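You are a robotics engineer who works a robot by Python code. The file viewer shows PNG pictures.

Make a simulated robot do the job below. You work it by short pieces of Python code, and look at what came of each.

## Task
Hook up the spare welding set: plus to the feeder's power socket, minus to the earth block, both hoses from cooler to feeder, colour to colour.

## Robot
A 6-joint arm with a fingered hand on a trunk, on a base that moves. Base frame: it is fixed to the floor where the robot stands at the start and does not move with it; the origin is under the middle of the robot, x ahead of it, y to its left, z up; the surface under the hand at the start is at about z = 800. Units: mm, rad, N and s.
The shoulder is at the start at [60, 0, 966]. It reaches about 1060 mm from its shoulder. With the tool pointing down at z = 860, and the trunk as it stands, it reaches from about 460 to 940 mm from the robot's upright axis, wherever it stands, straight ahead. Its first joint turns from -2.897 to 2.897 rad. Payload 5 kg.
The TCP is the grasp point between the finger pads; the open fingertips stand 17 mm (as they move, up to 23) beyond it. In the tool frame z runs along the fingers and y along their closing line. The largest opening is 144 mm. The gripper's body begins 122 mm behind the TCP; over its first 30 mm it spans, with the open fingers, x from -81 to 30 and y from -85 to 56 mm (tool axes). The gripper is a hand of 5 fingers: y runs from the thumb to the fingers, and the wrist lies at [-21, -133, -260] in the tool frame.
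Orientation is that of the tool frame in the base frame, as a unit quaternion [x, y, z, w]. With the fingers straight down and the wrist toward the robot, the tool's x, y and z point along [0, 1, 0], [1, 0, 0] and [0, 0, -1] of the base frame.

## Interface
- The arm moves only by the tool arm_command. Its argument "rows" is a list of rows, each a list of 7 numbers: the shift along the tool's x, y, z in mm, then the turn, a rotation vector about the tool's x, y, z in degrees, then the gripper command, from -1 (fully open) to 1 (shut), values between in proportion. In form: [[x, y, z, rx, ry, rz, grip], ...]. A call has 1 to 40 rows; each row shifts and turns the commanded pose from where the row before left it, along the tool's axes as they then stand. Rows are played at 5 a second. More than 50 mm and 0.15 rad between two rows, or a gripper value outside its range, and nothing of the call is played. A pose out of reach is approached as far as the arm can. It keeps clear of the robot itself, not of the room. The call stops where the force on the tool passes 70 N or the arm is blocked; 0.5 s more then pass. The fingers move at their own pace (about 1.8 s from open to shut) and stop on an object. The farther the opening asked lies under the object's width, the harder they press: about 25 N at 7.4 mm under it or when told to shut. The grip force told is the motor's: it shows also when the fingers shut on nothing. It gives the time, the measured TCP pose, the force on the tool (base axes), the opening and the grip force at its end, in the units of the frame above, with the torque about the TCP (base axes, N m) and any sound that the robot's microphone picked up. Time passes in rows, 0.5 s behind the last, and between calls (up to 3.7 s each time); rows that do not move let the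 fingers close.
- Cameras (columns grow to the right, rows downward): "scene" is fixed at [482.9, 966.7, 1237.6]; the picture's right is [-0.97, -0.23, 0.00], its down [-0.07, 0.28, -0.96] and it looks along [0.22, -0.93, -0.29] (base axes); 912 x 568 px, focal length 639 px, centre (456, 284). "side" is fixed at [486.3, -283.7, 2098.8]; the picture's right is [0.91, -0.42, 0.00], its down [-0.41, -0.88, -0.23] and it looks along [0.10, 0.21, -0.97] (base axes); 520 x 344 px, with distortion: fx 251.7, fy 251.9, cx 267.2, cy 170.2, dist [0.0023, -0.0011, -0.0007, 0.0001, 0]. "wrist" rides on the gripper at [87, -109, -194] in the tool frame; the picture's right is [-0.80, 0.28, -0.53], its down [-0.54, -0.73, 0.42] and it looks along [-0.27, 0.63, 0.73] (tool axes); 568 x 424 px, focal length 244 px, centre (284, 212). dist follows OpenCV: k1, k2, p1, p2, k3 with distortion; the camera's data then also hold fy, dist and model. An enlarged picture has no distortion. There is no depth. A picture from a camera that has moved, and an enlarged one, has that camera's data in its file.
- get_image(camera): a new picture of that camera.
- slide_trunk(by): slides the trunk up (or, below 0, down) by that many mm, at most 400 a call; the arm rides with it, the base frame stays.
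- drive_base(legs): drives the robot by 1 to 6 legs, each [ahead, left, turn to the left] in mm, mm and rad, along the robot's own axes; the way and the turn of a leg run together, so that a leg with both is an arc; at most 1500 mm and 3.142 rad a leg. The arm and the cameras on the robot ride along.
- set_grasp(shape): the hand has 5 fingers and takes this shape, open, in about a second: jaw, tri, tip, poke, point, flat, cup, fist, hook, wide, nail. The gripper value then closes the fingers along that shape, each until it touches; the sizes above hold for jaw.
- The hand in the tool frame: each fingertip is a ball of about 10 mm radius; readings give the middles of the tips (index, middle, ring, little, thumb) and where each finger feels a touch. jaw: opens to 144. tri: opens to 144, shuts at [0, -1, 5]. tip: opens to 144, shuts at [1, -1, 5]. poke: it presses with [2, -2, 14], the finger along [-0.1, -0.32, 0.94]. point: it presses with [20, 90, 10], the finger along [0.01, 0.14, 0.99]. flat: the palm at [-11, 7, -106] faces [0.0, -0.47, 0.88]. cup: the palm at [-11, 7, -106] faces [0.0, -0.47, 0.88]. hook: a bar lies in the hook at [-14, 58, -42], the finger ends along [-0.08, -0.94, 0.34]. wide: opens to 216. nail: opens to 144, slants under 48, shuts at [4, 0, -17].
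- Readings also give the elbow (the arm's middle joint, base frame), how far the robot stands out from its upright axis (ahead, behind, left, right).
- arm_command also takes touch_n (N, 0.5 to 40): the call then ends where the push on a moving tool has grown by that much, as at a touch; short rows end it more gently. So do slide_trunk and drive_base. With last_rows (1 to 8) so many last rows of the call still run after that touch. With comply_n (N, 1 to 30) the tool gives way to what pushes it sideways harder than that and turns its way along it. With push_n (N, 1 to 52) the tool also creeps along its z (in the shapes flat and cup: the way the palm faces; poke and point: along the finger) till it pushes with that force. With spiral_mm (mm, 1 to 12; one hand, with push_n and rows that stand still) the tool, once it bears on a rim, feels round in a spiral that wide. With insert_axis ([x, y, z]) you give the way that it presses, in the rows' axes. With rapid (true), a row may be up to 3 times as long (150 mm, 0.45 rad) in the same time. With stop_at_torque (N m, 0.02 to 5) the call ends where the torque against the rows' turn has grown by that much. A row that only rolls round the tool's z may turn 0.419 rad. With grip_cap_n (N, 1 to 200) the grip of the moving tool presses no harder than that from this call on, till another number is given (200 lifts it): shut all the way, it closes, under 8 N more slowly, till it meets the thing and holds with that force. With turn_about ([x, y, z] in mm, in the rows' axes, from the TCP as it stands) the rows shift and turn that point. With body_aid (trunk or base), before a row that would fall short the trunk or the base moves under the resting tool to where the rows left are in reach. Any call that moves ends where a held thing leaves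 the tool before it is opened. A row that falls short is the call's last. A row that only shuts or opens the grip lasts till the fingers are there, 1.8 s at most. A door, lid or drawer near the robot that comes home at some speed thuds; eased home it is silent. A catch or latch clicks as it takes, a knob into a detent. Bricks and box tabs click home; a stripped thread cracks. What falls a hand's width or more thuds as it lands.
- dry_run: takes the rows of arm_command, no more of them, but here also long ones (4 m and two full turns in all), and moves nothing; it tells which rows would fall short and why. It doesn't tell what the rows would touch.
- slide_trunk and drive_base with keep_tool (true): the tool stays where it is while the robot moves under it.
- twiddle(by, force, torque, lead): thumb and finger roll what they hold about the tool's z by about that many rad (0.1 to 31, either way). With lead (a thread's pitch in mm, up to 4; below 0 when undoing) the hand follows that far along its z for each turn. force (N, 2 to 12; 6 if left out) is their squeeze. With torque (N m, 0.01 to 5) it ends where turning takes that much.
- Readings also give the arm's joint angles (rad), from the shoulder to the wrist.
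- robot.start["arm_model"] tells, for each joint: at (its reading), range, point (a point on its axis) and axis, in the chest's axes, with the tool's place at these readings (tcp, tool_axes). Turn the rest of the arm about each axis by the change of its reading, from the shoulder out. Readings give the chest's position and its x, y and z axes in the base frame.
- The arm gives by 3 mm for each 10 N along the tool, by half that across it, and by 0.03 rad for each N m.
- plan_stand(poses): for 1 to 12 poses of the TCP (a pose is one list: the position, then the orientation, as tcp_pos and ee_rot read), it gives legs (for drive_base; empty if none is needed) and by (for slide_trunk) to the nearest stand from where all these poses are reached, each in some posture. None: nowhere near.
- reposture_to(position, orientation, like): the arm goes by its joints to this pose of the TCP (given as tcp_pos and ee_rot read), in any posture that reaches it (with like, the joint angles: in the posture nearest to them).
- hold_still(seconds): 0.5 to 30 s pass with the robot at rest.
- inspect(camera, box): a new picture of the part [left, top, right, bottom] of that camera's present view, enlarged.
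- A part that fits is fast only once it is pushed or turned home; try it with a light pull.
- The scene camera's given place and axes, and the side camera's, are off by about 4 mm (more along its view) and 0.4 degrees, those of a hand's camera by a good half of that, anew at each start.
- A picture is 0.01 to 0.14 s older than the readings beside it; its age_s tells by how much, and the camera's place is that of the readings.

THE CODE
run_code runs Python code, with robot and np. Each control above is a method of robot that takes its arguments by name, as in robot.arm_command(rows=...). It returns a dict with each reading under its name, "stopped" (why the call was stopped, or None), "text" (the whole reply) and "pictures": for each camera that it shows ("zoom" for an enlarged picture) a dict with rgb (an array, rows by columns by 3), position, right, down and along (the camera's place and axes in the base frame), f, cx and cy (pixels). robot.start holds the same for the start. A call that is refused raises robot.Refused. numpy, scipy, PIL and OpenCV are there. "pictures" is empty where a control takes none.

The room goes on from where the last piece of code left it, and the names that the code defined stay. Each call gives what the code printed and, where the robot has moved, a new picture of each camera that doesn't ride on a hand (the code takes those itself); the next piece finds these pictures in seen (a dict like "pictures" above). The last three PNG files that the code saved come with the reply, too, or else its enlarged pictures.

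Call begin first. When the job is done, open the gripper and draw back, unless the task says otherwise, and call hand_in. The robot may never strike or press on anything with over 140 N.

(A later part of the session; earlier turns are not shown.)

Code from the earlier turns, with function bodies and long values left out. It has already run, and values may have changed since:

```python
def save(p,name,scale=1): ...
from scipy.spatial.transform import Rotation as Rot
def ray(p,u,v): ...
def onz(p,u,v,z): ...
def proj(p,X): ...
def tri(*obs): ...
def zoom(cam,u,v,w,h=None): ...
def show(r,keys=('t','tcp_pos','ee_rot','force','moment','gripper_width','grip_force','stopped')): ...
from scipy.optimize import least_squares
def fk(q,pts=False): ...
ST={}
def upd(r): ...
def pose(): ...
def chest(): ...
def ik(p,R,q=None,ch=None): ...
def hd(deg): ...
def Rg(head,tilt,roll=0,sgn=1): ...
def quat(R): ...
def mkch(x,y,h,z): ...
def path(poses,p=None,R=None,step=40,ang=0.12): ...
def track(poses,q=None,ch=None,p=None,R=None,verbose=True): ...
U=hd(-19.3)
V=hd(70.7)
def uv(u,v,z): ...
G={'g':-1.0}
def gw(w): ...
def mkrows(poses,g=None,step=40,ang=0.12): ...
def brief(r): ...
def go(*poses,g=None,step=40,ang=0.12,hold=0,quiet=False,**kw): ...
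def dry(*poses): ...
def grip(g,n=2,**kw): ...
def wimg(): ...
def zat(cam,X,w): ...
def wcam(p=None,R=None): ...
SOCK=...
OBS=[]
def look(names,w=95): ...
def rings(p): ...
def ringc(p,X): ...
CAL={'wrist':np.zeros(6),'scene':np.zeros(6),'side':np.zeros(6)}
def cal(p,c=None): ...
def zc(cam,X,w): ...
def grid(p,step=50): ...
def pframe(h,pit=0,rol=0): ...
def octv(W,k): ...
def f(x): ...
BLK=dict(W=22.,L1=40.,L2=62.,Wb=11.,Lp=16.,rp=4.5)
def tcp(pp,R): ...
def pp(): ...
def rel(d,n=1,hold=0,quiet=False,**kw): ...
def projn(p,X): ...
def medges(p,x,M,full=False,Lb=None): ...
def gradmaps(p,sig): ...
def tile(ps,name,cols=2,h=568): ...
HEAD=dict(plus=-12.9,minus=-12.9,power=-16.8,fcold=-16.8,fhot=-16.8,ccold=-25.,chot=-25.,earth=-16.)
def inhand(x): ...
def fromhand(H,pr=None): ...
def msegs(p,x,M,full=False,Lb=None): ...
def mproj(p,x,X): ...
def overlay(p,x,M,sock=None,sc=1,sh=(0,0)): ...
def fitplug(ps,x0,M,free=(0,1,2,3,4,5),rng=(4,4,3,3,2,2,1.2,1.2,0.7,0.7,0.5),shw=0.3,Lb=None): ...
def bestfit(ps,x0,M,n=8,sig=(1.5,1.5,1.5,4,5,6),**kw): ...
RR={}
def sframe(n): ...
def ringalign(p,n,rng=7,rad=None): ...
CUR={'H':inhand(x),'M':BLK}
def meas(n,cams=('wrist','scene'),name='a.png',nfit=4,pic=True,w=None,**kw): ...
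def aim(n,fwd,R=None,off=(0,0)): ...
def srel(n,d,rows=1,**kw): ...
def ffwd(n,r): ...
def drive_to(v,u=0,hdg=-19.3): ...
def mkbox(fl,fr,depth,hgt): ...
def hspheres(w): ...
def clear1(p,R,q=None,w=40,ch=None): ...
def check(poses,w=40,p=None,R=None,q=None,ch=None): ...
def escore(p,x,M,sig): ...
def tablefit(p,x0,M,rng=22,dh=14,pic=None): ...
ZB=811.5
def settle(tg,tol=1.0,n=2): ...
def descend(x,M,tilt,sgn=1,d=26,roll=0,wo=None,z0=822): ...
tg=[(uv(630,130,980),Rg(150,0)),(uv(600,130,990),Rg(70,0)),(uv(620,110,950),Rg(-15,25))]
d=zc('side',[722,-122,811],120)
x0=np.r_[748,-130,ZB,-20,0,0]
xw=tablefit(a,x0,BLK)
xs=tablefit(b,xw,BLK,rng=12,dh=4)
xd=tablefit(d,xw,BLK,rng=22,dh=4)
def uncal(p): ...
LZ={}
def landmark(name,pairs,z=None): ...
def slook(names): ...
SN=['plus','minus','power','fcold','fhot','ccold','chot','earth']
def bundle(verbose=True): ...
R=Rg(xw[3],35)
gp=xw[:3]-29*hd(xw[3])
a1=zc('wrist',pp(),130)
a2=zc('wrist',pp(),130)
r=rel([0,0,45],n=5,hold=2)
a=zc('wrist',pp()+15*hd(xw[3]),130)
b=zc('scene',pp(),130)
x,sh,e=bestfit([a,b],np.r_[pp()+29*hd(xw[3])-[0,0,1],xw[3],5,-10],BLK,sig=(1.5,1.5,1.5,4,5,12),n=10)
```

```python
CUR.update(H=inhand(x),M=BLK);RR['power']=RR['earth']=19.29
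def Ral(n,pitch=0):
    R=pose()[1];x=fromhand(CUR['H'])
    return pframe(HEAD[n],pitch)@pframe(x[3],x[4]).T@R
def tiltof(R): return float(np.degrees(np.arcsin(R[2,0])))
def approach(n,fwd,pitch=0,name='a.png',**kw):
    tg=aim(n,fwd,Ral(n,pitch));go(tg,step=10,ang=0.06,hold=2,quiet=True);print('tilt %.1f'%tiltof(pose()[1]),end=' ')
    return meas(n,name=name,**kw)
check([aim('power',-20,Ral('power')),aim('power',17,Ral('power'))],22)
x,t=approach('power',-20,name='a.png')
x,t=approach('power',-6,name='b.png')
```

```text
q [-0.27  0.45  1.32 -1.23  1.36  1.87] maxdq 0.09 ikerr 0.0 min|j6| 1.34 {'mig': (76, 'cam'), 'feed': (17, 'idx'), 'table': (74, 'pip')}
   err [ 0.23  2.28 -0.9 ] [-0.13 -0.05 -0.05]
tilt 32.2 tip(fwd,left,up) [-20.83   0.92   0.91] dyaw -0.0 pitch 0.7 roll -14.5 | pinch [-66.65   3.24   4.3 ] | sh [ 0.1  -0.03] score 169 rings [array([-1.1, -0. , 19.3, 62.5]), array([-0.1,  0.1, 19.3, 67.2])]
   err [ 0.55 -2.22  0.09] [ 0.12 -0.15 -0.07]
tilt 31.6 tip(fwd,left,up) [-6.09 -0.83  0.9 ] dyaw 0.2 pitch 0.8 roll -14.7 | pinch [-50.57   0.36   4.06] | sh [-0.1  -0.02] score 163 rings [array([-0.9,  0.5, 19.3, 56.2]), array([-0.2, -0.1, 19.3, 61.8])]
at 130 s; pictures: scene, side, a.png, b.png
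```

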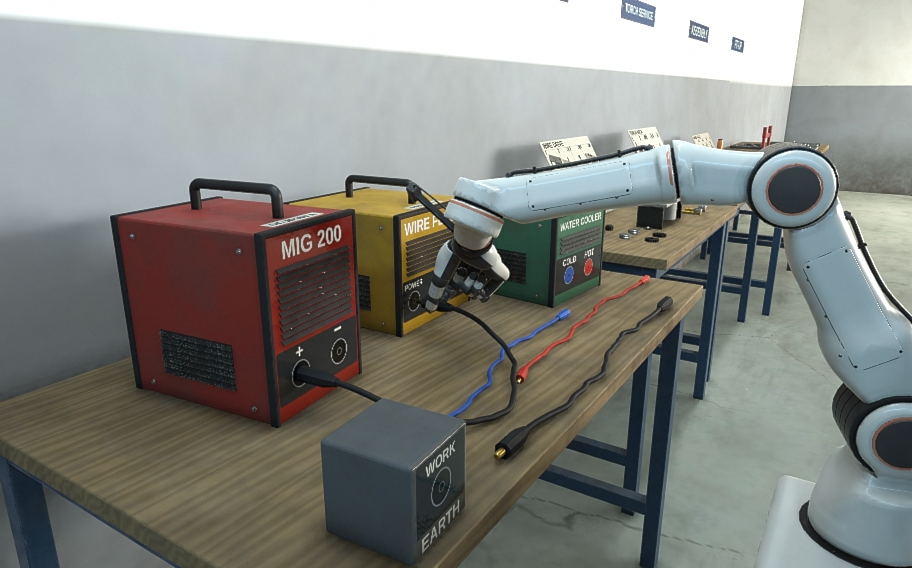

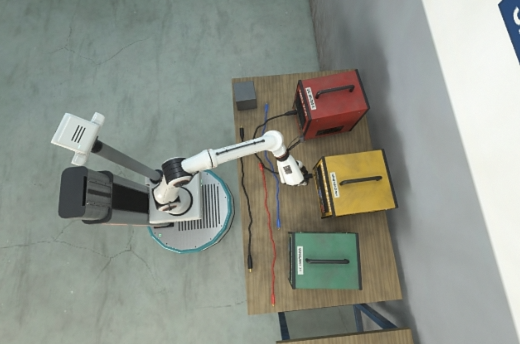

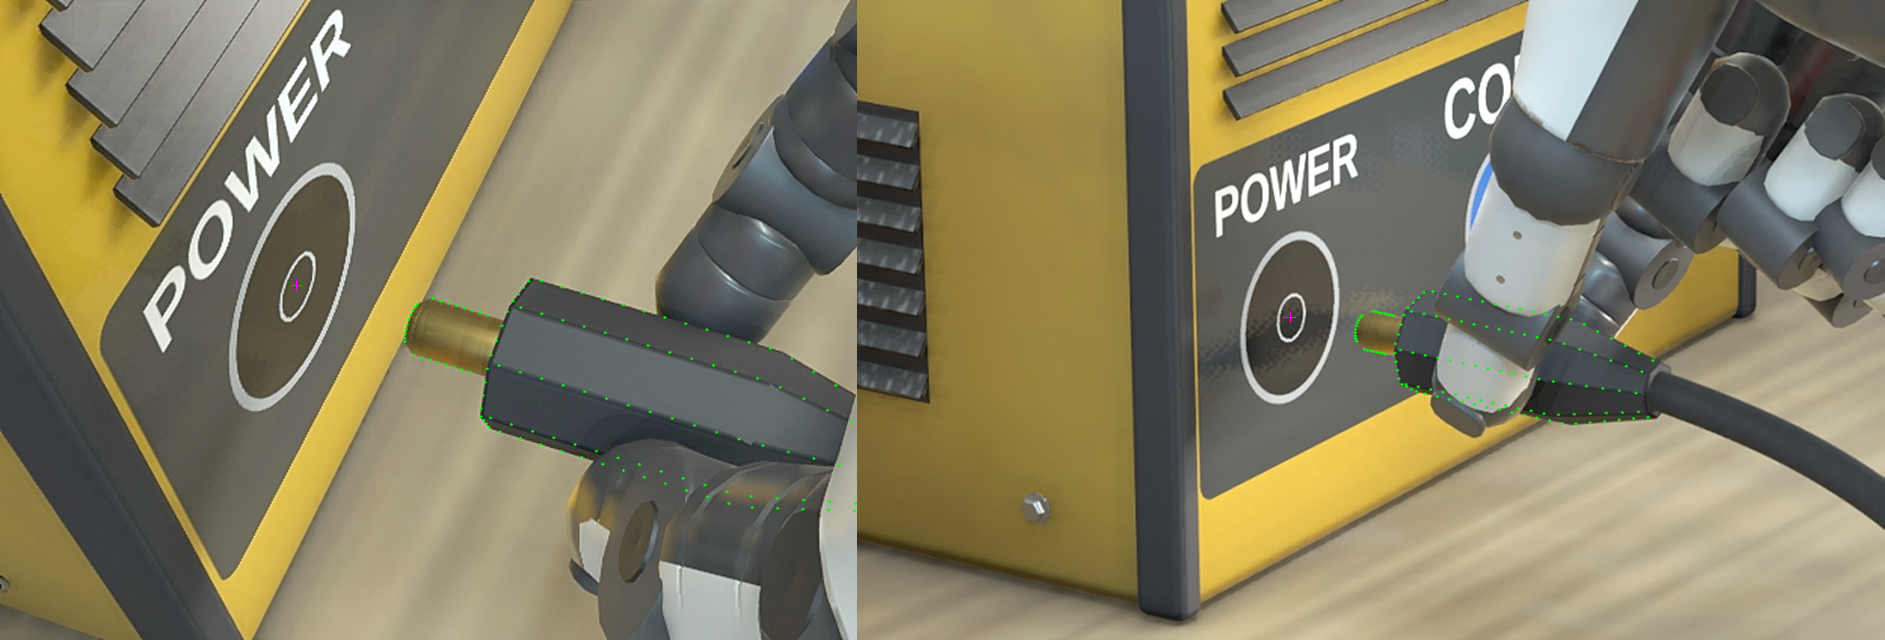

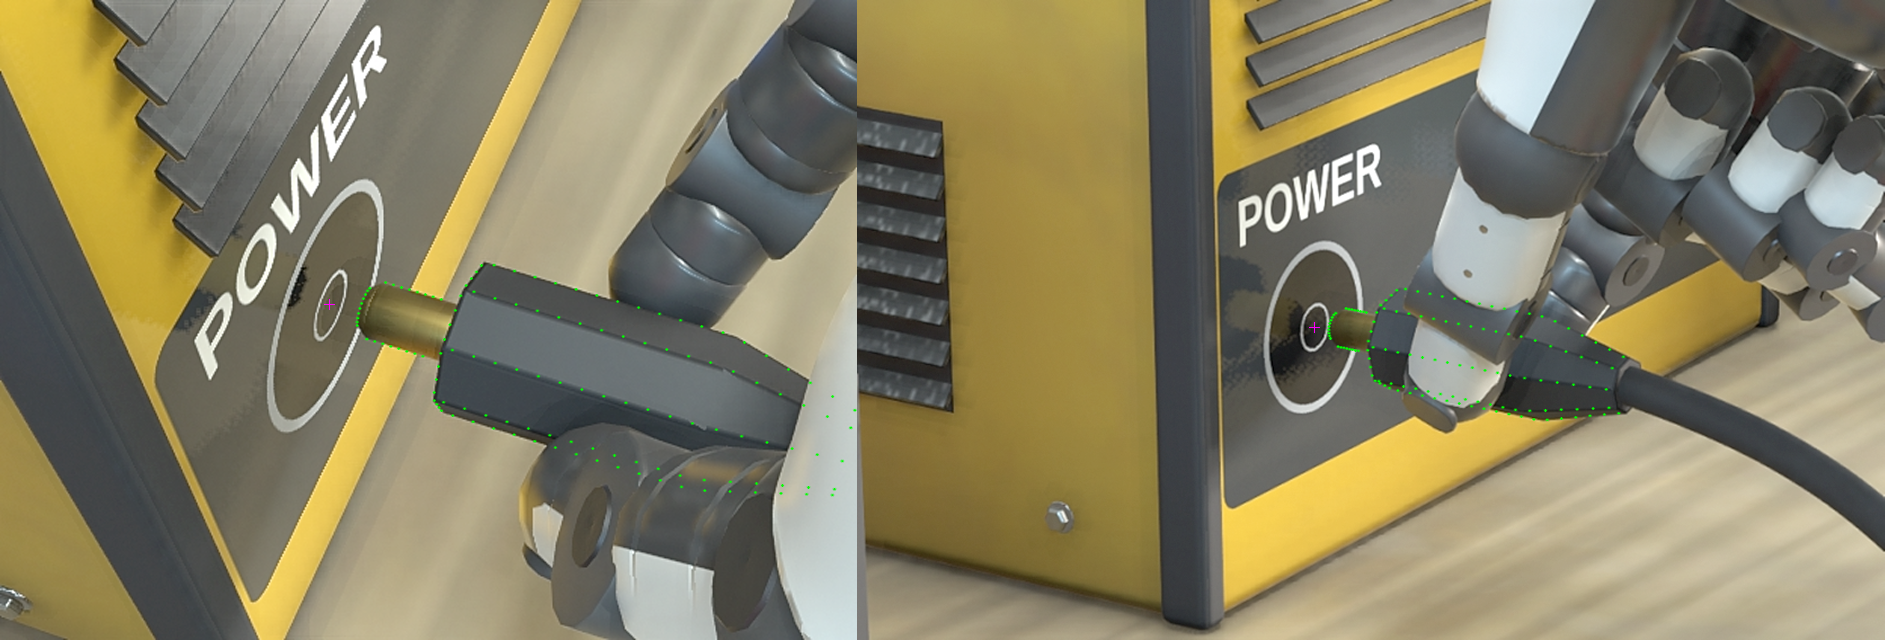

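```python
def heard(r): return [l for l in r['text'].split('\n') if l.startswith('heard')]
def enter(n,t,depth=4):
    srel(n,[max(0,-t[0]-3.5),-t[1],-t[2]],2,hold=1)
    r=srel(n,[3.5+depth,0,0],6,touch_n=5)
    return meas(n,pic=False)
def home(n,lim=16,tot=18):
    r=srel(n,[tot,0,0],int(tot/1.2),touch_n=lim);return r
x,t=enter('power',t)
if t[0]>2:
    r=home('power',16,16-t[0]+6)
a=zc('wrist',SOCK['power']-20*hd(HEAD['power']),110);b=zc('scene',SOCK['power']-20*hd(HEAD['power']),120);tile([a,b],'a.png')
```

```text
t130.3 pinch [-46.44   1.25   2.97] F(sock) [-0.64 -0.31  0.2 ] w20.3 gf14.5 tips [0.9, 19.3, 5.8] [1.5, -18.7, 3.8] []
t131.8 pinch [-40.06   1.59   2.56] F(sock) [-2.06 -0.12 -1.3 ] w18.2 gf13.7 tips [0.9, 19.3, 5.8] [-0.6, -19.9, 3.9] []
tip(fwd,left,up) [4.54 0.41 0.42] dyaw -0.1 pitch 3.4 roll -16.1 | pinch [-40.06   1.59   2.56] | sh [ 0.13 -0.  ] score 137 rings [array([-2.2, -0.4, 19.3, 47.1]), array([-0.2, -0. , 19.3, 53.5])]
t135.1 pinch [-30.47   2.07   3.65] F(sock) [-5.13 -0.36  0.9 ] w18.5 gf14.2 tips [0.9, 19.3, 5.8] [-2.4, -18.8, 4.2] ["stopped in row 14: the force on the tool changed by as much as was asked; the commanded pose now lies on the row's line, as far along as the tool got"]
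at 135 s; pictures: scene, side, a.png
```

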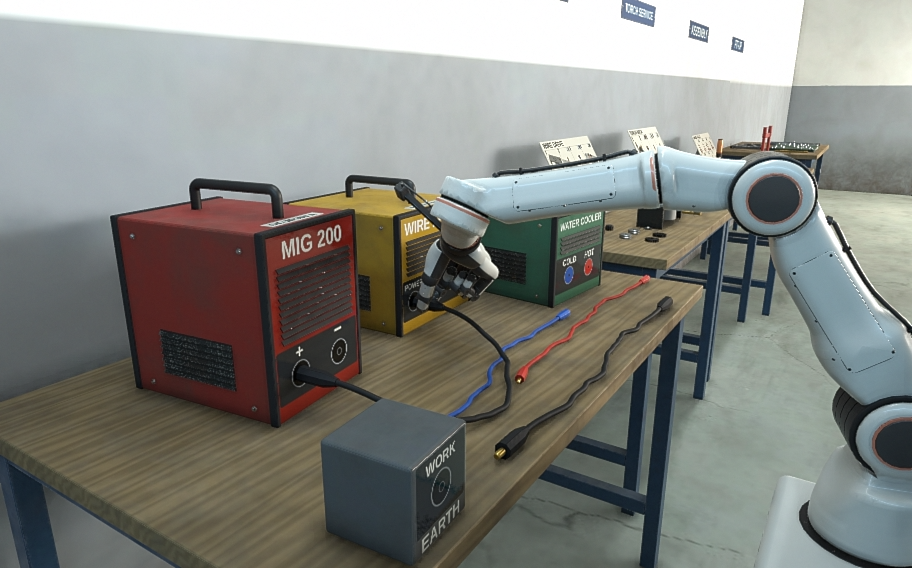

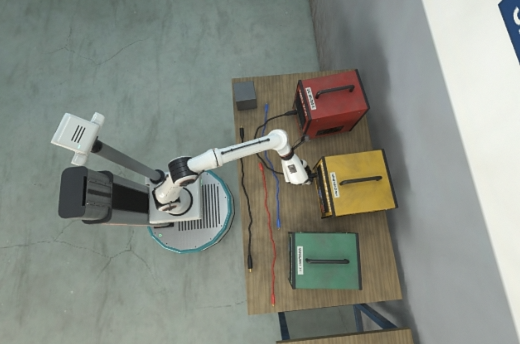

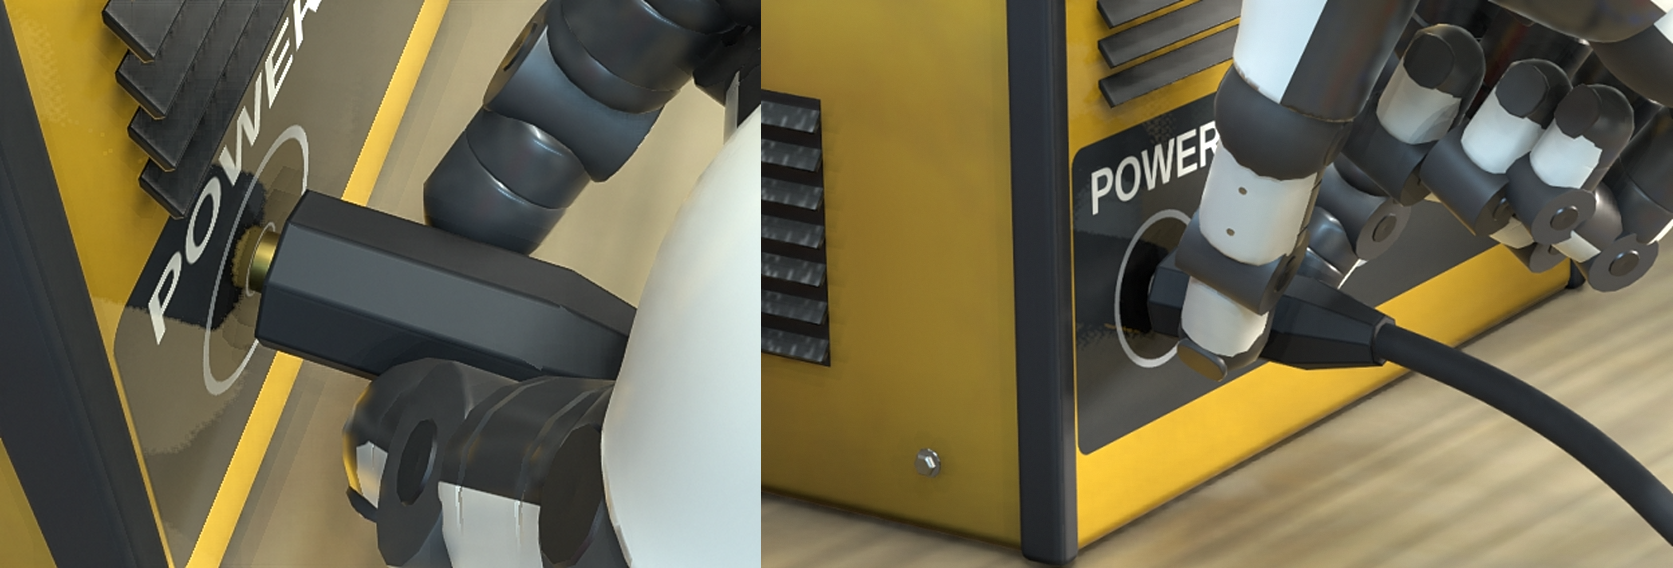

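```python
def push(n,fmax=22,stepmm=1.5,N=10):
    tot=0
    for i in range(N):
        r=srel(n,[stepmm,0,0],1,hold=2);tot+=stepmm
        if heard(r): return True
        if -ffwd(n,r)[0]>fmax: break
    return False
ok=push('power');print(ok)
a=zc('wrist',SOCK['power']-20*hd(HEAD['power']),110);b=zc('scene',SOCK['power']-20*hd(HEAD['power']),120);tile([a,b],'a.png')
```

```text
t135.8 pinch [-30.11   2.22   3.74] F(sock) [-7.82 -0.47  1.8 ] w18.6 gf14.0 tips [0.9, 19.3, 5.8] [-2.4, -18.8, 4.2] ['mean force: [-7.85, 2.07, 1.12]']
t136.6 pinch [-30.16   1.36   4.04] F(sock) [-11.98  -1.58   0.5 ] w18.6 gf13.9 tips [0.9, 19.3, 5.8] [-2.8, -19.0, 4.3] ['mean force: [-11.21, 2.67, 1.28]']
t137.3 pinch [-29.72   1.29   4.14] F(sock) [-14.58  -1.66   1.3 ] w18.8 gf13.5 tips [0.9, 19.3, 5.8] [-2.8, -19.0, 4.3] ['mean force: [-14.48, 3.18, 0.67]']
t138.0 pinch [-27.51   2.18   4.12] F(sock) [-16.98  -1.69   1.  ] w18.8 gf13.2 tips [0.9, 19.3, 5.8] [-4.1, -18.3, 4.2] ['mean force: [-15.63, 3.08, 1.3]']
t138.7 pinch [-26.76   1.79   5.62] F(sock) [-17.79  -0.79   1.2 ] w18.8 gf14.2 tips [0.9, 19.3, 5.8] [-4.1, -18.3, 4.2] ['mean force: [-17.01, 3.96, 1.76]']
t139.4 pinch [-25.44   0.95   4.62] F(sock) [-18.8   -0.58   3.  ] w18.8 gf13.5 tips [0.9, 19.3, 5.8] [-5.1, -18.3, 2.8] ['mean force: [-18.25, 4.03, 2.94]']
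t140.1 pinch [-24.1    1.68   5.42] F(sock) [-17.95  -1.26   2.4 ] w18.8 gf14.2 tips [0.9, 19.3, 5.8] [-5.1, -18.3, 2.8] ['mean force: [-17.15, 4.17, 2.09]', 'heard: snap']
True
at 140 s; pictures: scene, side, a.png
```

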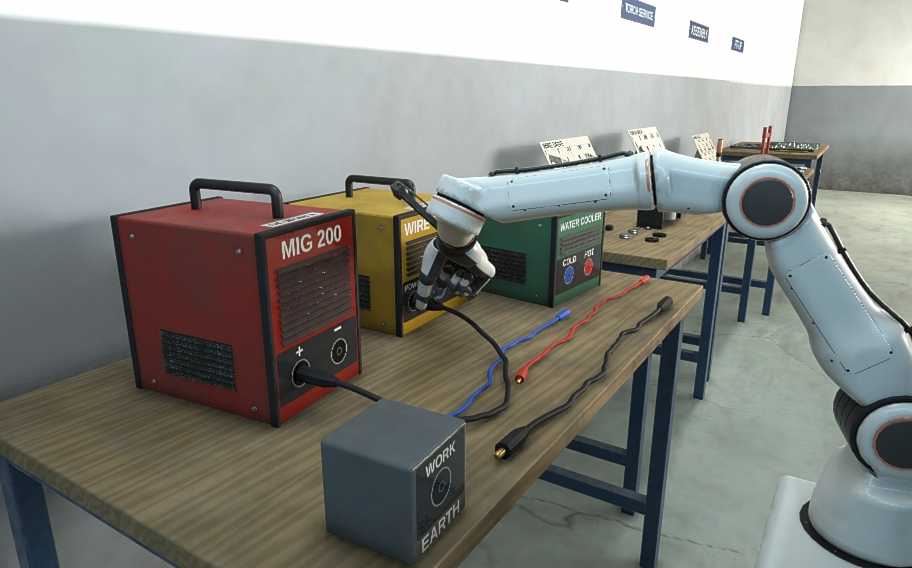

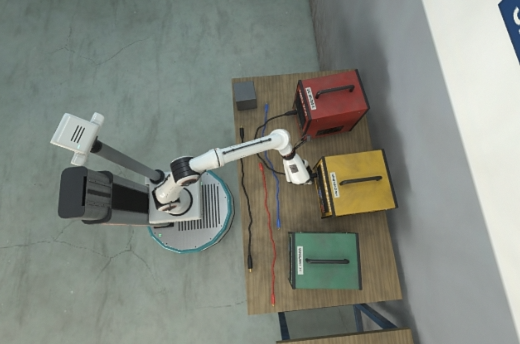

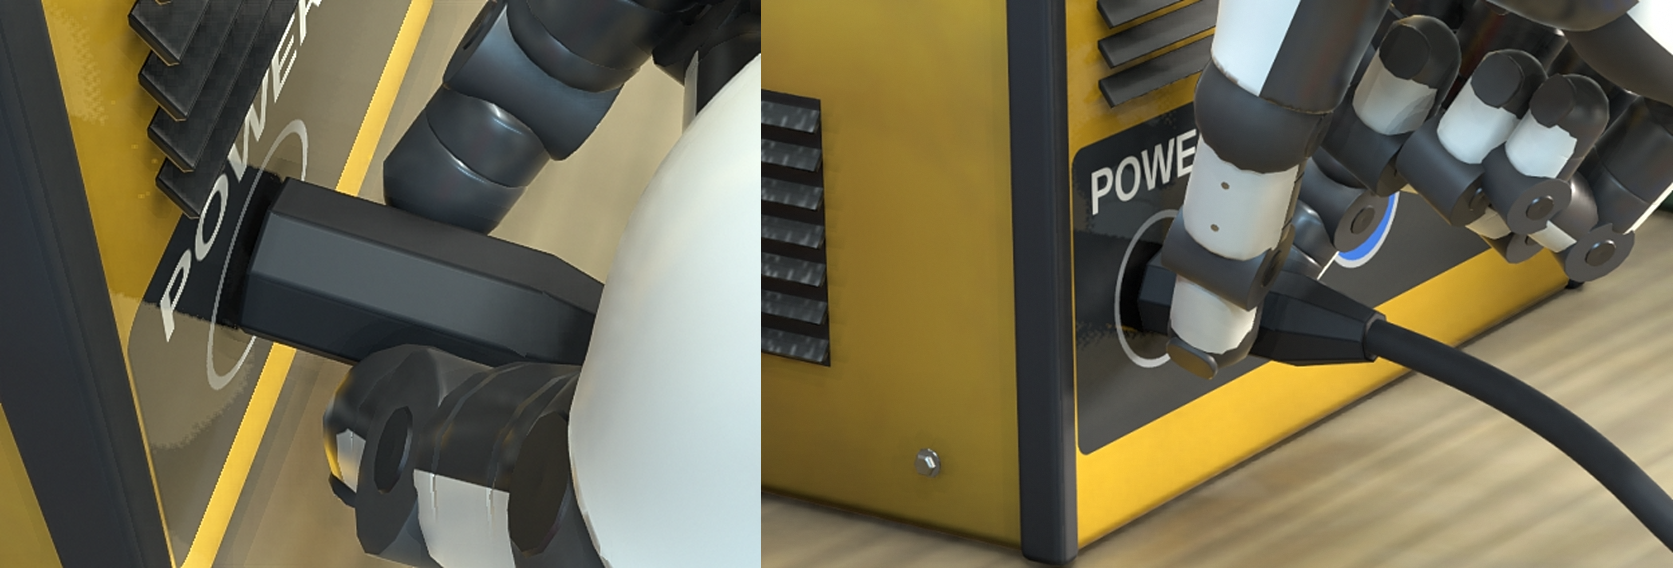

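```python
def pulltest(n,lim=5.0):
    f=ffwd(n,ST['last'])[0];r=srel(n,[min(f,0)/2.6,0,0],2,hold=3);f=ffwd(n,r)[0]
    for i in range(6):
        if f>lim: break
        r=srel(n,[-1.1,0,0],1,hold=3);f=ffwd(n,r)[0]
    print('pull',f,heard(r));held=f>lim
    if held: srel(n,[f/2.6,0,0],2,hold=2)
    return held
def release(n,wo=40,back=60,up=110):
    grip(gw(wo),3);srel(n,[-25,0,45],5)
    go(tcp(SOCK[n]+sframe(n)@np.array([-25-back,0,up]),Rg(HEAD[n],30)),hold=2,quiet=True)
    b=zc('scene',SOCK[n]-20*hd(HEAD[n]),130);c=zc('wrist',SOCK[n]-20*hd(HEAD[n]),110);tile([b,c],'a.png')
if pulltest('power'): release('power')
```

```text
t141.2 pinch [-25.71   1.92   5.04] F(sock) [-3.86 -1.74  3.1 ] w18.8 gf13.2 tips [0.9, 19.3, 5.8] [-2.6, -18.6, 4.6] ['mean force: [-4.2, -0.29, 2.2]']
t142.2 pinch [-26.22   1.85   4.84] F(sock) [-0.83 -2.67  1.1 ] w19.4 gf14.3 tips [0.9, 19.3, 5.8] [-2.9, -18.9, 2.7] ['mean force: [-2.54, -0.21, 1.29]']
t143.1 pinch [-26.41   2.11   3.24] F(sock) [ 3.43 -0.91  2.4 ] w19.2 gf13.7 tips [1.8, 19.3, 5.3] [-2.4, -18.9, 4.3] ['mean force: [2.2, -2.18, 2.13]']
t144.0 pinch [-26.43   2.21   3.25] F(sock) [ 5.19 -1.51  2.  ] w19.5 gf13.9 tips [1.8, 19.3, 5.3] [-2.6, -19.2, 2.3] ['mean force: [4.21, -3.12, 1.92]']
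t145.0 pinch [-26.68   2.02   3.15] F(sock) [ 6.35 -0.51  0.7 ] w19.6 gf13.5 tips [1.8, 19.3, 5.3] [-2.6, -19.2, 2.3] ['mean force: [6.35, -3.21, 2.0]']
pull 7.021511936423178 []
t145.9 pinch [-26.03   1.92   3.24] F(sock) [ 3.38 -0.09  2.7 ] w19.8 gf13.2 tips [1.8, 19.3, 5.3] [-2.9, -19.3, 3.1] ['mean force: [2.24, -1.83, 1.96]']
t148.7 p[ 800.7 -139.8  866.5] F[-0.8, -0.5, -0.1] M[0.0, 0.0, 0.0] w40.5 gf0.1 q[-0.27  0.46  1.29 -1.22  1.38  1.84] stop:None ['mean force: [0.19, -0.3, 0.34]']
t150.2 pinch [-51.69   3.17  47.04] F(sock) [ 0.16 -0.16 -0.7 ] w40.5 gf0.1 tips [-0.2, 30.3, 5.1] [-0.3, -32.4, 4.5] []
at 151 s; pictures: scene, side, a.png
```

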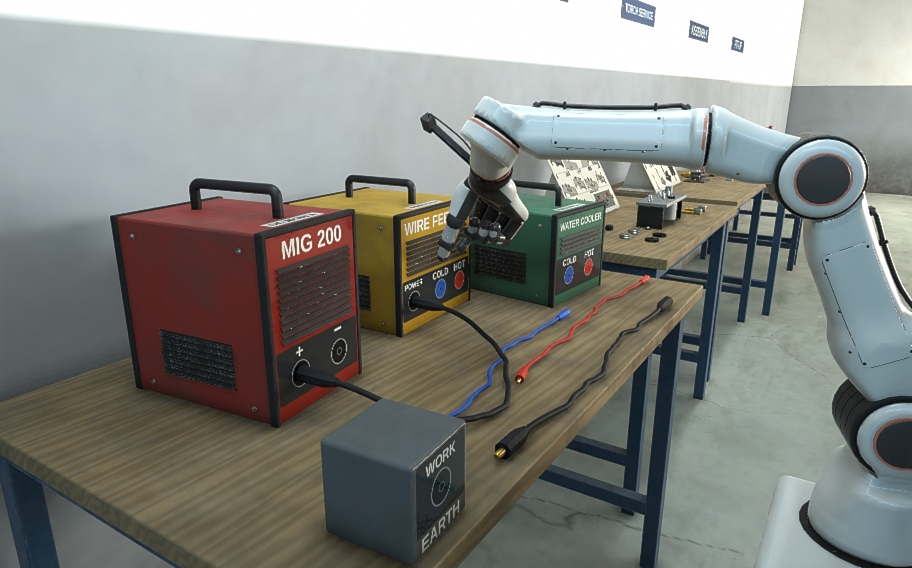

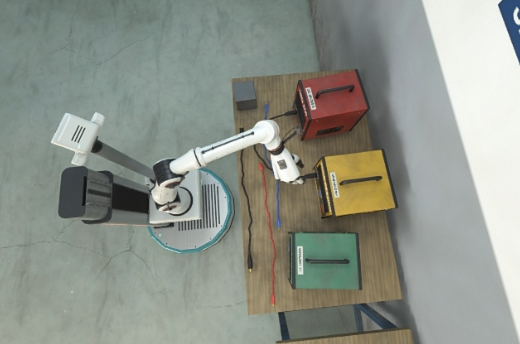

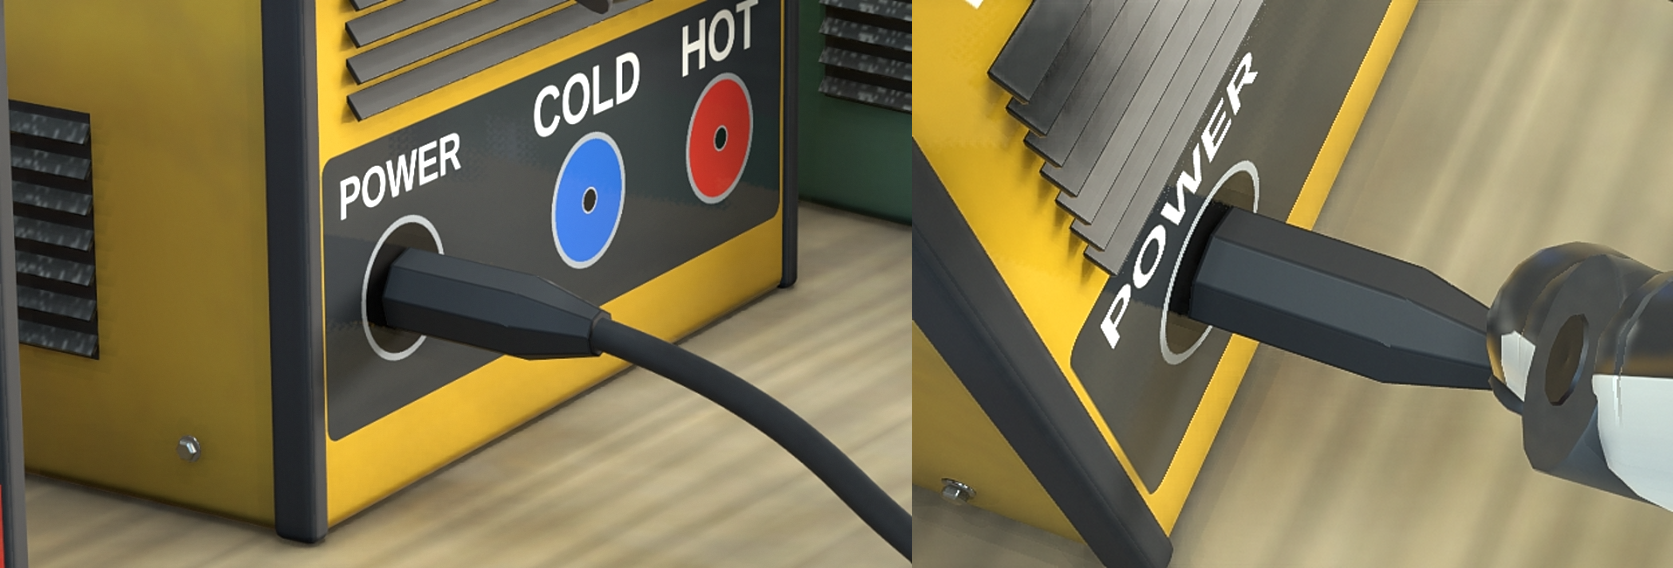

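```python
def tuv(X): return np.array([X@U,X@V,X[2]])
def hover(x,tilt,sgn=1,off=(-35,-35,110)):
    """pose from which the wrist camera sees the plug beside the thumb"""
    F=pframe(x[3]);o=np.array(off,float)*[1,sgn*-1,1] if False else np.array(off,float)
    return tcp(x[:3]+F@o,Rg(x[3],tilt,0,sgn))
ZB=811.0
x0=np.r_[587,265,ZB,69.6,0,0]
tg=[(uv(640,200,1000),Rg(20,25)),hover(x0,30,1,(-70,-10,100))]
check(tg);go(*tg,hold=2)
a=zc('wrist',x0[:3]-20*hd(x0[3]),130);b=zc('scene',x0[:3]-20*hd(x0[3]),140)
xw=tablefit(a,x0,BLK);xs=tablefit(b,xw,BLK,rng=12,dh=4);print(tuv(xw[:3]))
tile([overlay(a,xw,BLK,None,1.5),overlay(b,xs,BLK)],'a.png')
```

```text
q [-0.42 -0.41  2.14 -0.01  0.71  0.34] maxdq 0.14 ikerr 0.0 min|j6| 0.71 {}
t154.8 p[572.2 192.8 916. ] F[-0.4, -0.4, 0.3] M[-0.03, 0.01, 0.01] w40.5 gf0.0 q[-0.42 -0.41  2.14 -0.    0.71  0.34] stop:None ['mean force: [-0.22, 0.6, 0.04]']
table fit [589.47 260.51 811.    69.9    0.     1.87] score 84
table fit [588.65 263.3  811.    69.99   0.     0.47] score 111
[470.24 440.7  811.  ]
at 155 s; pictures: scene, side, a.png
```

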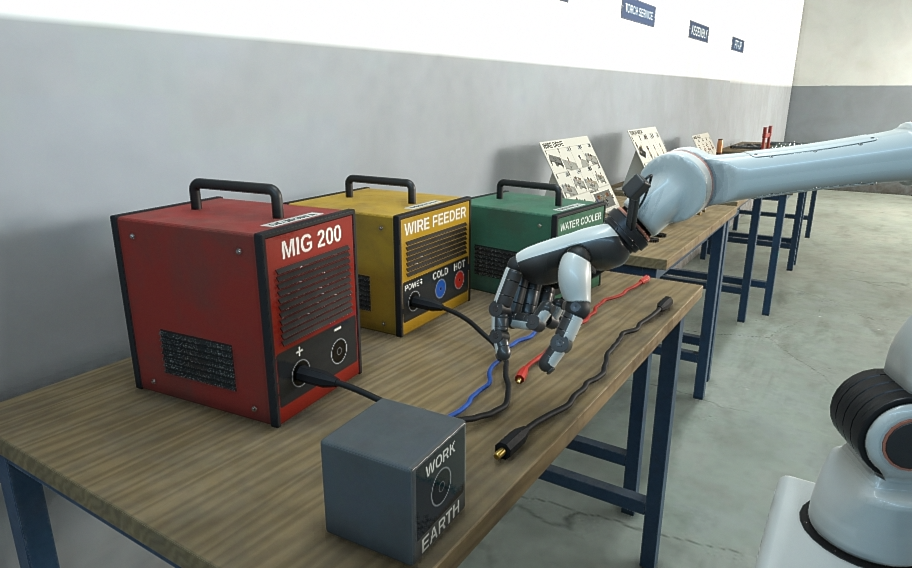

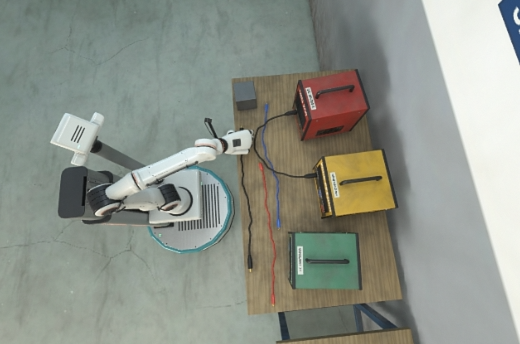

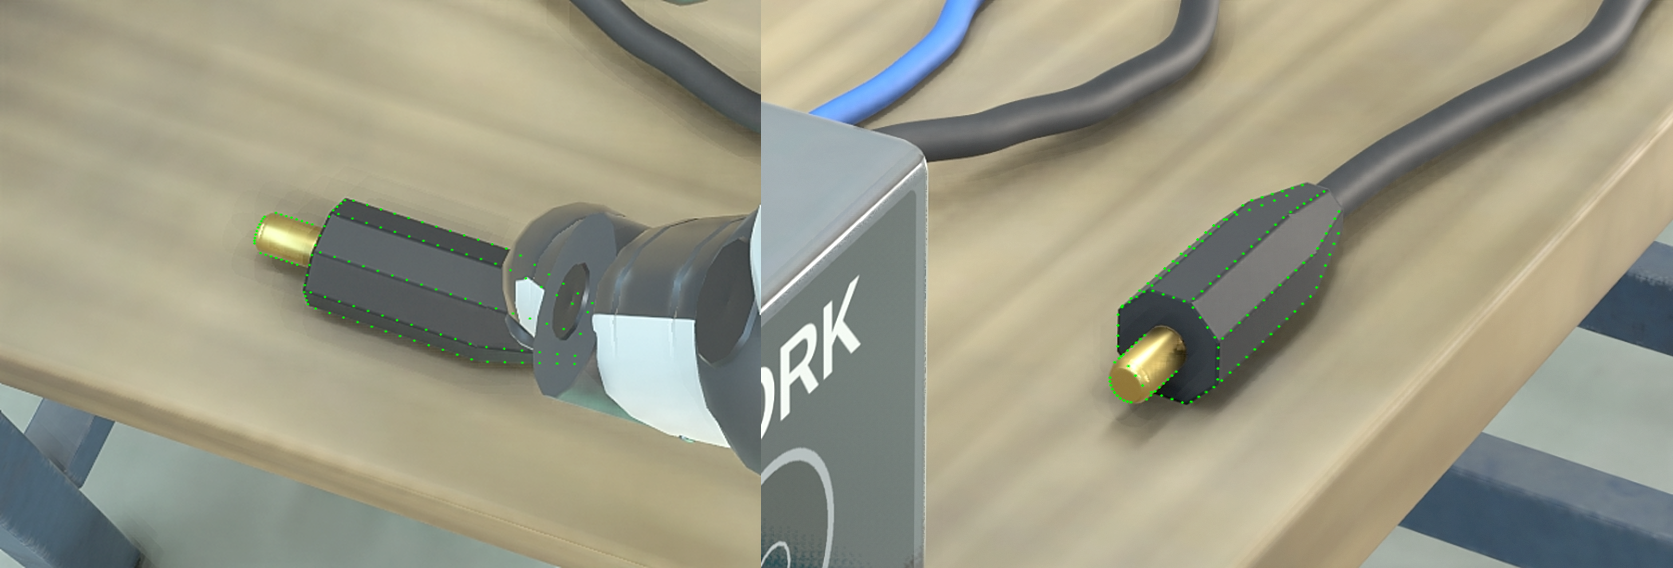

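```python
landmark('L2',[(a,xw),(b,xs)],811)
gp=xw[:3]-28*hd(xw[3]);R=Rg(xw[3],20)
check([tcp([*gp[:2],865],R),tcp([*gp[:2],815],R),tcp(uv(522,478,815),Rg(62,20))])
descend(xw,BLK,20,1,28)
r=grip(1.0,n=5,grip_cap_n=14)
rel([0,0,15],n=2)
go(tcp(uv(522,478,828),Rg(62,20)),step=12,hold=1)
r=rel([0,0,-20],n=12,touch_n=2.5,quiet=True);print(pp())
grip(gw(40),3)
rel([0,0,110],n=5)
```

```text
q [-0.74 -0.02  1.97 -0.73  0.7   1.2 ] maxdq 0.15 ikerr 0.0 min|j6| 0.60 {'earth': (65, 'thb'), 'table': (46, 'dip')}
down: pinch-gp [-0.47 -1.35 15.06] [] [0.1, 0.1, 0.2] True
t163.2 p[579.9 231.7 817.6] F[0.2, 0.7, 0.2] M[0.0, 0.03, -0.03] w18.2 gf13.6 q[-0.64 -0.26  2.21 -0.45  0.58  0.84] stop:None ['mean force: [-0.14, 0.31, -0.1]', 'touch: [[1.7, 11.4, 5.5], -, -, -, [-0.6, -10.5, 3.8]]']
t164.1 p[579.6 231.2 834.2] F[0.3, 0.0, -0.2] M[-0.04, -0.02, 0.02] w18.2 gf14.3 q[-0.64 -0.28  2.18 -0.45  0.63  0.8 ] stop:None ['touch: [[0.3, 11.9, 4.8], -, -, -, [-0.1, -11.0, 3.9]]']
t166.1 p[649.1 277.5 832.5] F[0.5, -0.3, -0.7] M[-0.04, 0.03, 0.03] w18.2 gf14.3 q[-0.75 -0.04  1.96 -0.74  0.73  1.18] stop:None ['touch: [[1.2, 11.3, 5.0], -, -, -, [0.5, -10.1, 3.3]]']
[650.76 278.19 814.72]
t170.3 p[650.  275.9 819.4] F[-0.1, -0.2, 0.6] M[-0.02, 0.0, -0.01] w41.0 gf0.1 q[-0.75 -0.02  1.97 -0.74  0.71  1.2 ] stop:None ['mean force: [-0.23, 0.19, 0.37]', 'touch: [-, -, -, -, [-7.9, -33.9, 16.7]]']
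t171.8 p[648.6 276.  927.9] F[0.3, -0.3, 0.6] M[-0.03, 0.06, -0.02] w40.7 gf0.1 q[-0.75 -0.07  1.74 -0.69  0.99  0.93] stop:None []
at 172 s; pictures: scene, side
```

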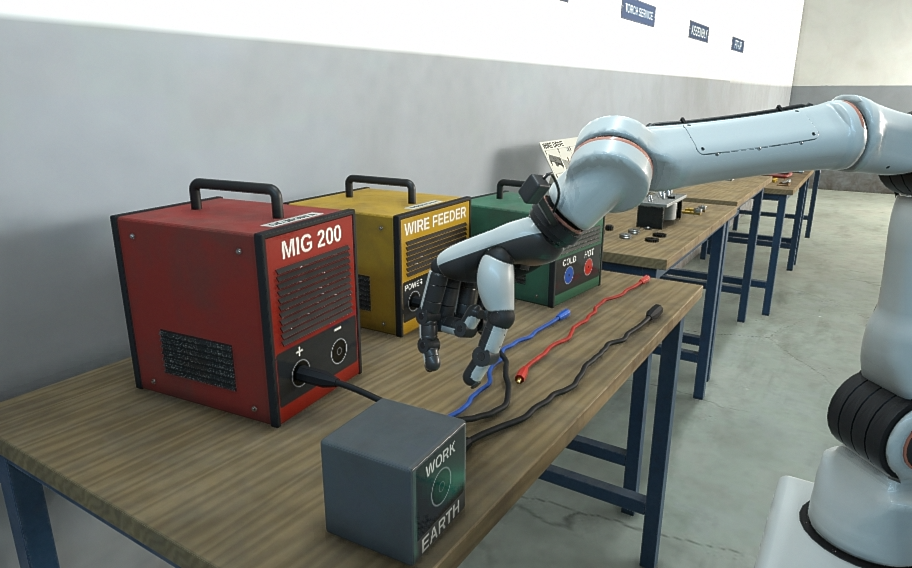

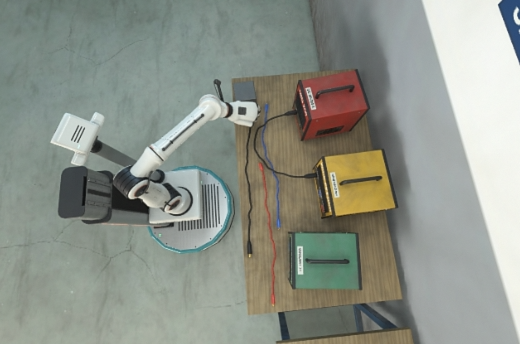

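```python
x0=np.r_[358,-351,ZB,-110,0,0]
tg=[(uv(560,300,1000),Rg(70,0)),hover(x0,15,-1,(-10,-45,130))]
check(tg);go(*tg,hold=2)
a=zc('wrist',x0[:3]-20*hd(x0[3]),130);b=zc('scene',x0[:3]-20*hd(x0[3]),110);d=zc('side',x0[:3]-20*hd(x0[3]),87)
xw=tablefit(a,x0,BLK);xs=tablefit(b,xw,BLK,rng=12,dh=4);print(tuv(xw[:3]))
tile([overlay(a,xw,BLK,None,1.5),overlay(b,xs,BLK)],'a.png')
```

```text
q [ 0.86 -0.33  1.9   0.07  1.16 -1.37] maxdq 0.13 ikerr 0.0 min|j6| 1.04 {}
t174.9 p[ 457.8 -138.1  967.3] F[-0.4, -0.2, 0.3] M[-0.06, 0.03, 0.01] w40.7 gf0.0 q[ 0.22 -0.44  1.92 -0.3   1.17 -0.57] stop:None ["out of reach, approached as far as the arm can: row 13 (row 13: the arm would meet the robot's body; short by 8.0 mm and 0.0 rad)"]
   err [137.98 187.7   21.29] [ 6.79 -2.68  0.11]
table fit [ 365.42 -353.57  811.   -110.21    0.      2.2 ] score 87
table fit [ 363.12 -351.94  811.   -112.06    0.      0.39] score 57
[ 461.74 -212.93  811.  ]
at 175 s; pictures: scene, side, a.png
```

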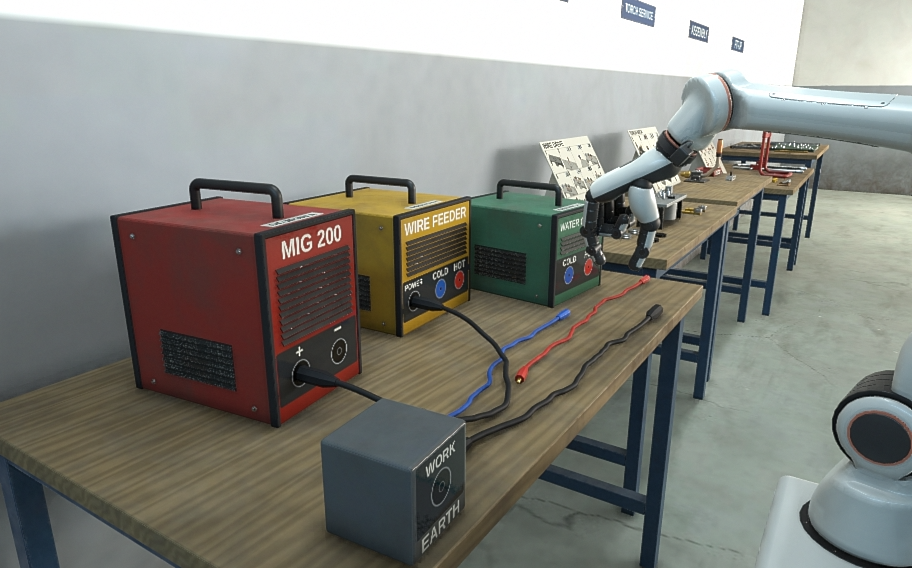

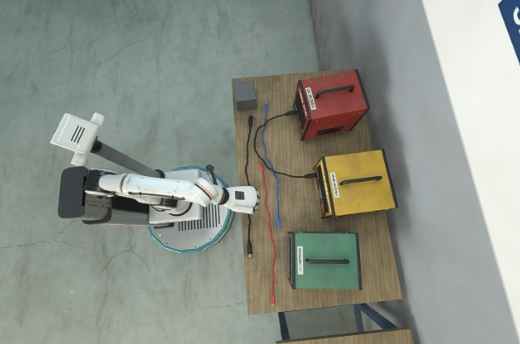

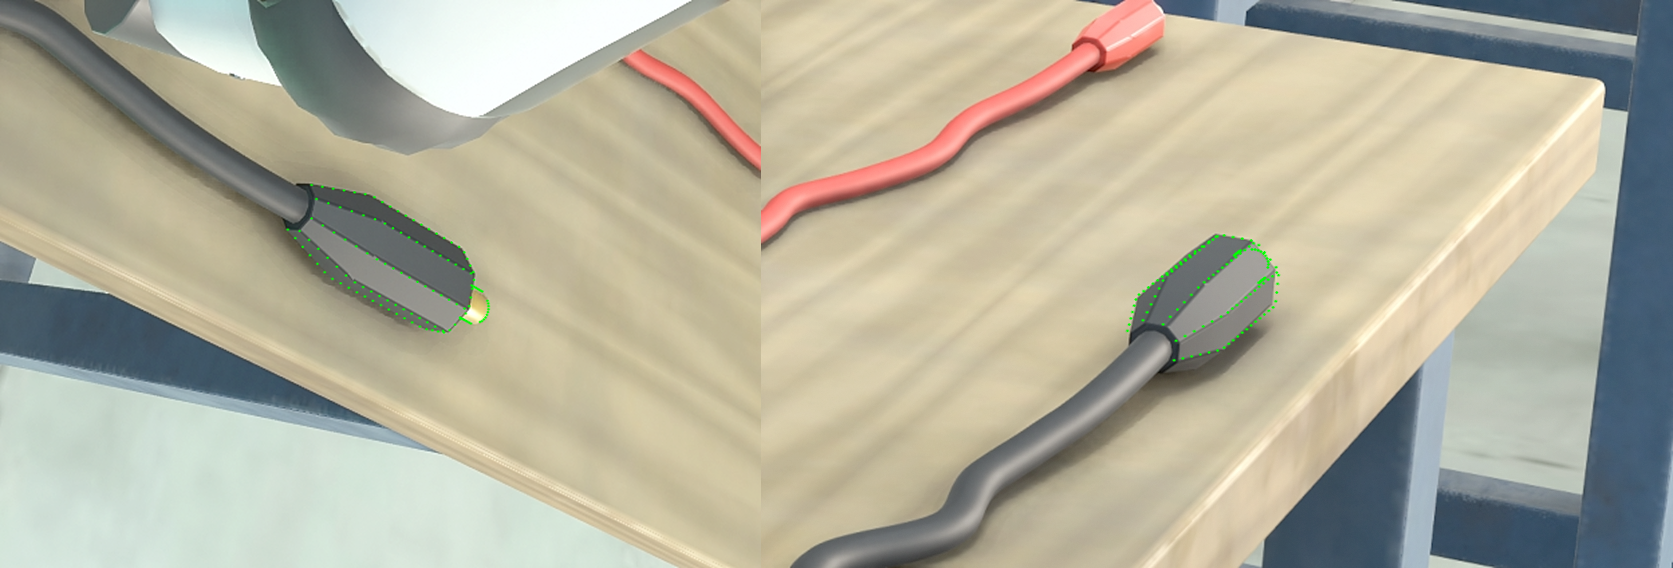

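```python
def go(*poses,g=None,step=40,ang=0.12,hold=0,quiet=False,**kw):
    if g is not None: G['g']=g
    rows=mkrows(poses,None,step,ang)+[[0,0,0,0,0,0,G['g']]]*hold
    for i in range(0,len(rows),40):
        r=upd(robot.arm_command(rows=rows[i:i+40],**kw))
        if 'out of reach' in r['text'] or (r['stopped'] and 'touch_n' not in kw):
            brief(r);raise RuntimeError('move fell short')
        if r['stopped']: break
    if not quiet or r['stopped'] or heard(r): brief(r)
    p,R=pose();e=p-np.array(poses[-1][0]);ea=np.degrees(Rot.from_matrix(R@poses[-1][1].T).as_rotvec())
    if np.linalg.norm(e)>4 or np.linalg.norm(ea)>1.5: print('   err',e,ea)
    return r
gp=xw[:3]-28*hd(xw[3]);R=Rg(xw[3],10,0,-1)
tg=[(uv(520,-50,950),R),tcp([*gp[:2],900],R)];check(tg+[tcp([*gp[:2],815],R)]);dry(*tg,tcp([*gp[:2],815],R))
go(*tg,hold=2)
a=zc('wrist',xw[:3]-20*hd(xw[3]),130);xw=tablefit(a,xw,BLK,rng=6,dh=2)
descend(xw,BLK,10,-1,28)
r=grip(1.0,n=5,grip_cap_n=14)
rel([0,0,40],n=3,hold=1)
save(zc('wrist',pp(),160),'a.png')
tg=[tcp(uv(530,-100,930),Rg(-85,15,0,-1)),tcp(uv(630,60,950),Rg(-50,15,0,-1)),tcp(uv(670,220,930),Rg(-10,15,0,-1)),tcp(uv(675,320,860),Rg(0,15,0,-1))]
check(tg,22);dry(*tg)
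```

```text
q [ 0.76 -0.19  2.08  0.27  0.83 -1.3 ] maxdq 0.09 ikerr 0.0 min|j6| 0.83 {'table': (60, 'dip')}
every row is in reach
fingertips at the last pose, as now bent (base frame): [[405.0, -339.0, 815.0], [371.0, -326.0, 889.0], [359.0, -345.0, 904.0], [354.0, -357.0, 916.0], [347.0, -318.0, 817.0]]
t177.5 p[ 376.3 -326.4  904.6] F[-0.2, 0.1, -0.3] M[0.01, 0.02, 0.01] w40.7 gf0.1 q[ 0.76 -0.22  1.9   0.11  1.06 -1.24] stop:None ['mean force: [-0.09, -0.48, 0.03]']
table fit [ 365.78 -356.18  811.   -110.12    0.      2.08] score 67
down: pinch-gp [-1.75  0.22 13.55] ['touch: [[4.2, 30.7, 17.8], -, -, -, -]'] [0.9, 0.0, 2.0] True
t184.9 p[ 376.3 -328.3  818.5] F[-0.3, 0.4, 1.4] M[0.0, 0.05, 0.0] w20.1 gf6.5 q[ 0.77 -0.19  2.09  0.29  0.82 -1.32] stop:None ['mean force: [-0.07, 0.05, 1.48]', 'touch: [[2.5, 5.9, 6.3], -, -, -, [1.0, -17.6, 5.2]]']
t186.0 p[ 377.5 -327.8  857.4] F[0.4, 0.1, -1.0] M[-0.01, 0.01, 0.0] w18.4 gf14.4 q[ 0.76 -0.21  2.01  0.21  0.92 -1.28] stop:None ['touch: [[1.8, 6.4, 5.5], -, -, -, [0.1, -16.3, 4.4]]']
q [-0.13  0.51  1.11  0.15  1.75 -2.46] maxdq 0.09 ikerr 0.0 min|j6| 0.97 {'mig': (62, 'pip'), 'cool': (63, 'pip')}
every row is in reach
fingertips at the last pose, as now bent (base frame): [[741.0, 90.0, 860.0], [731.0, 74.0, 950.0], [751.0, 71.0, 964.0], [766.0, 69.0, 975.0], [742.0, 52.0, 861.0]]
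at 186 s; pictures: scene, side, a.png
```

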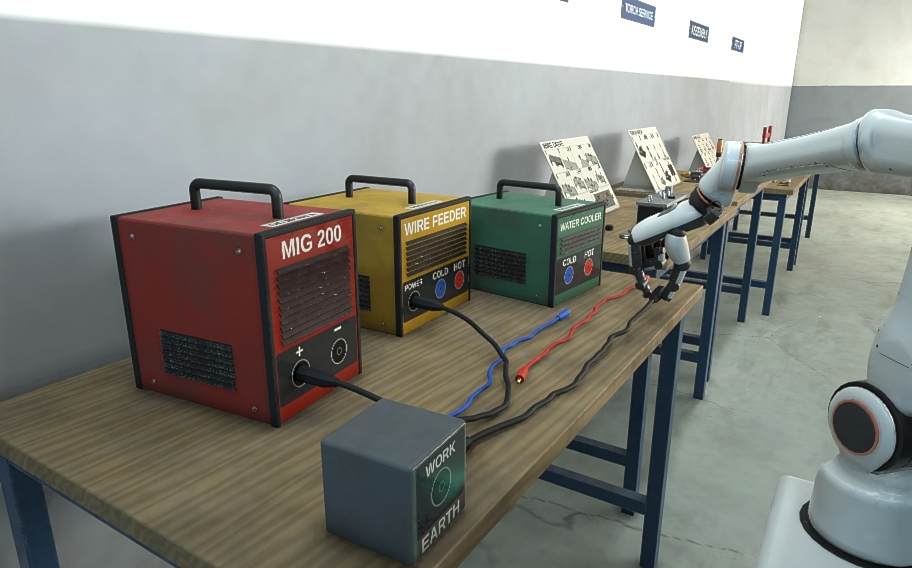

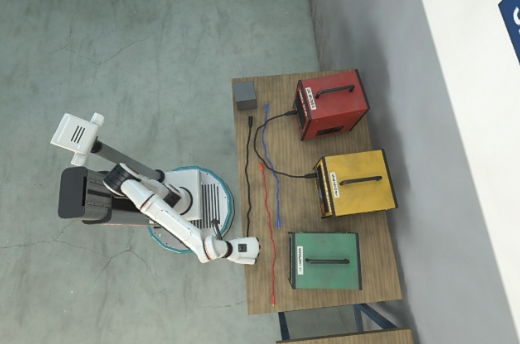

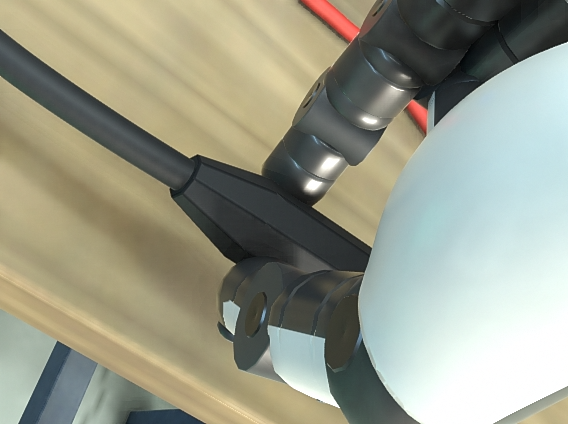

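```python
go(tcp(uv(530,-120,930),Rg(-85,10,0,-1)),tcp(uv(630,40,950),Rg(-50,10,0,-1)),tcp(uv(680,150,950),Rg(-20,10,0,-1)),step=15,ang=0.07,hold=2)
save(zc('side',uv(560,280,800),170),'a.png',2)
```

```text
t193.4 p[690.  -86.3 954.6] F[-0.5, -1.8, -0.1] M[0.01, -0.06, 0.0] w18.5 gf13.9 q[ 0.14  0.48  0.93  0.01  2.   -2.34] stop:None ['mean force: [-0.15, -0.37, -0.97]', 'touch: [[1.4, 6.5, 5.2], -, -, -, [1.1, -17.0, 3.7]]']
at 193 s; pictures: scene, side, a.png
```

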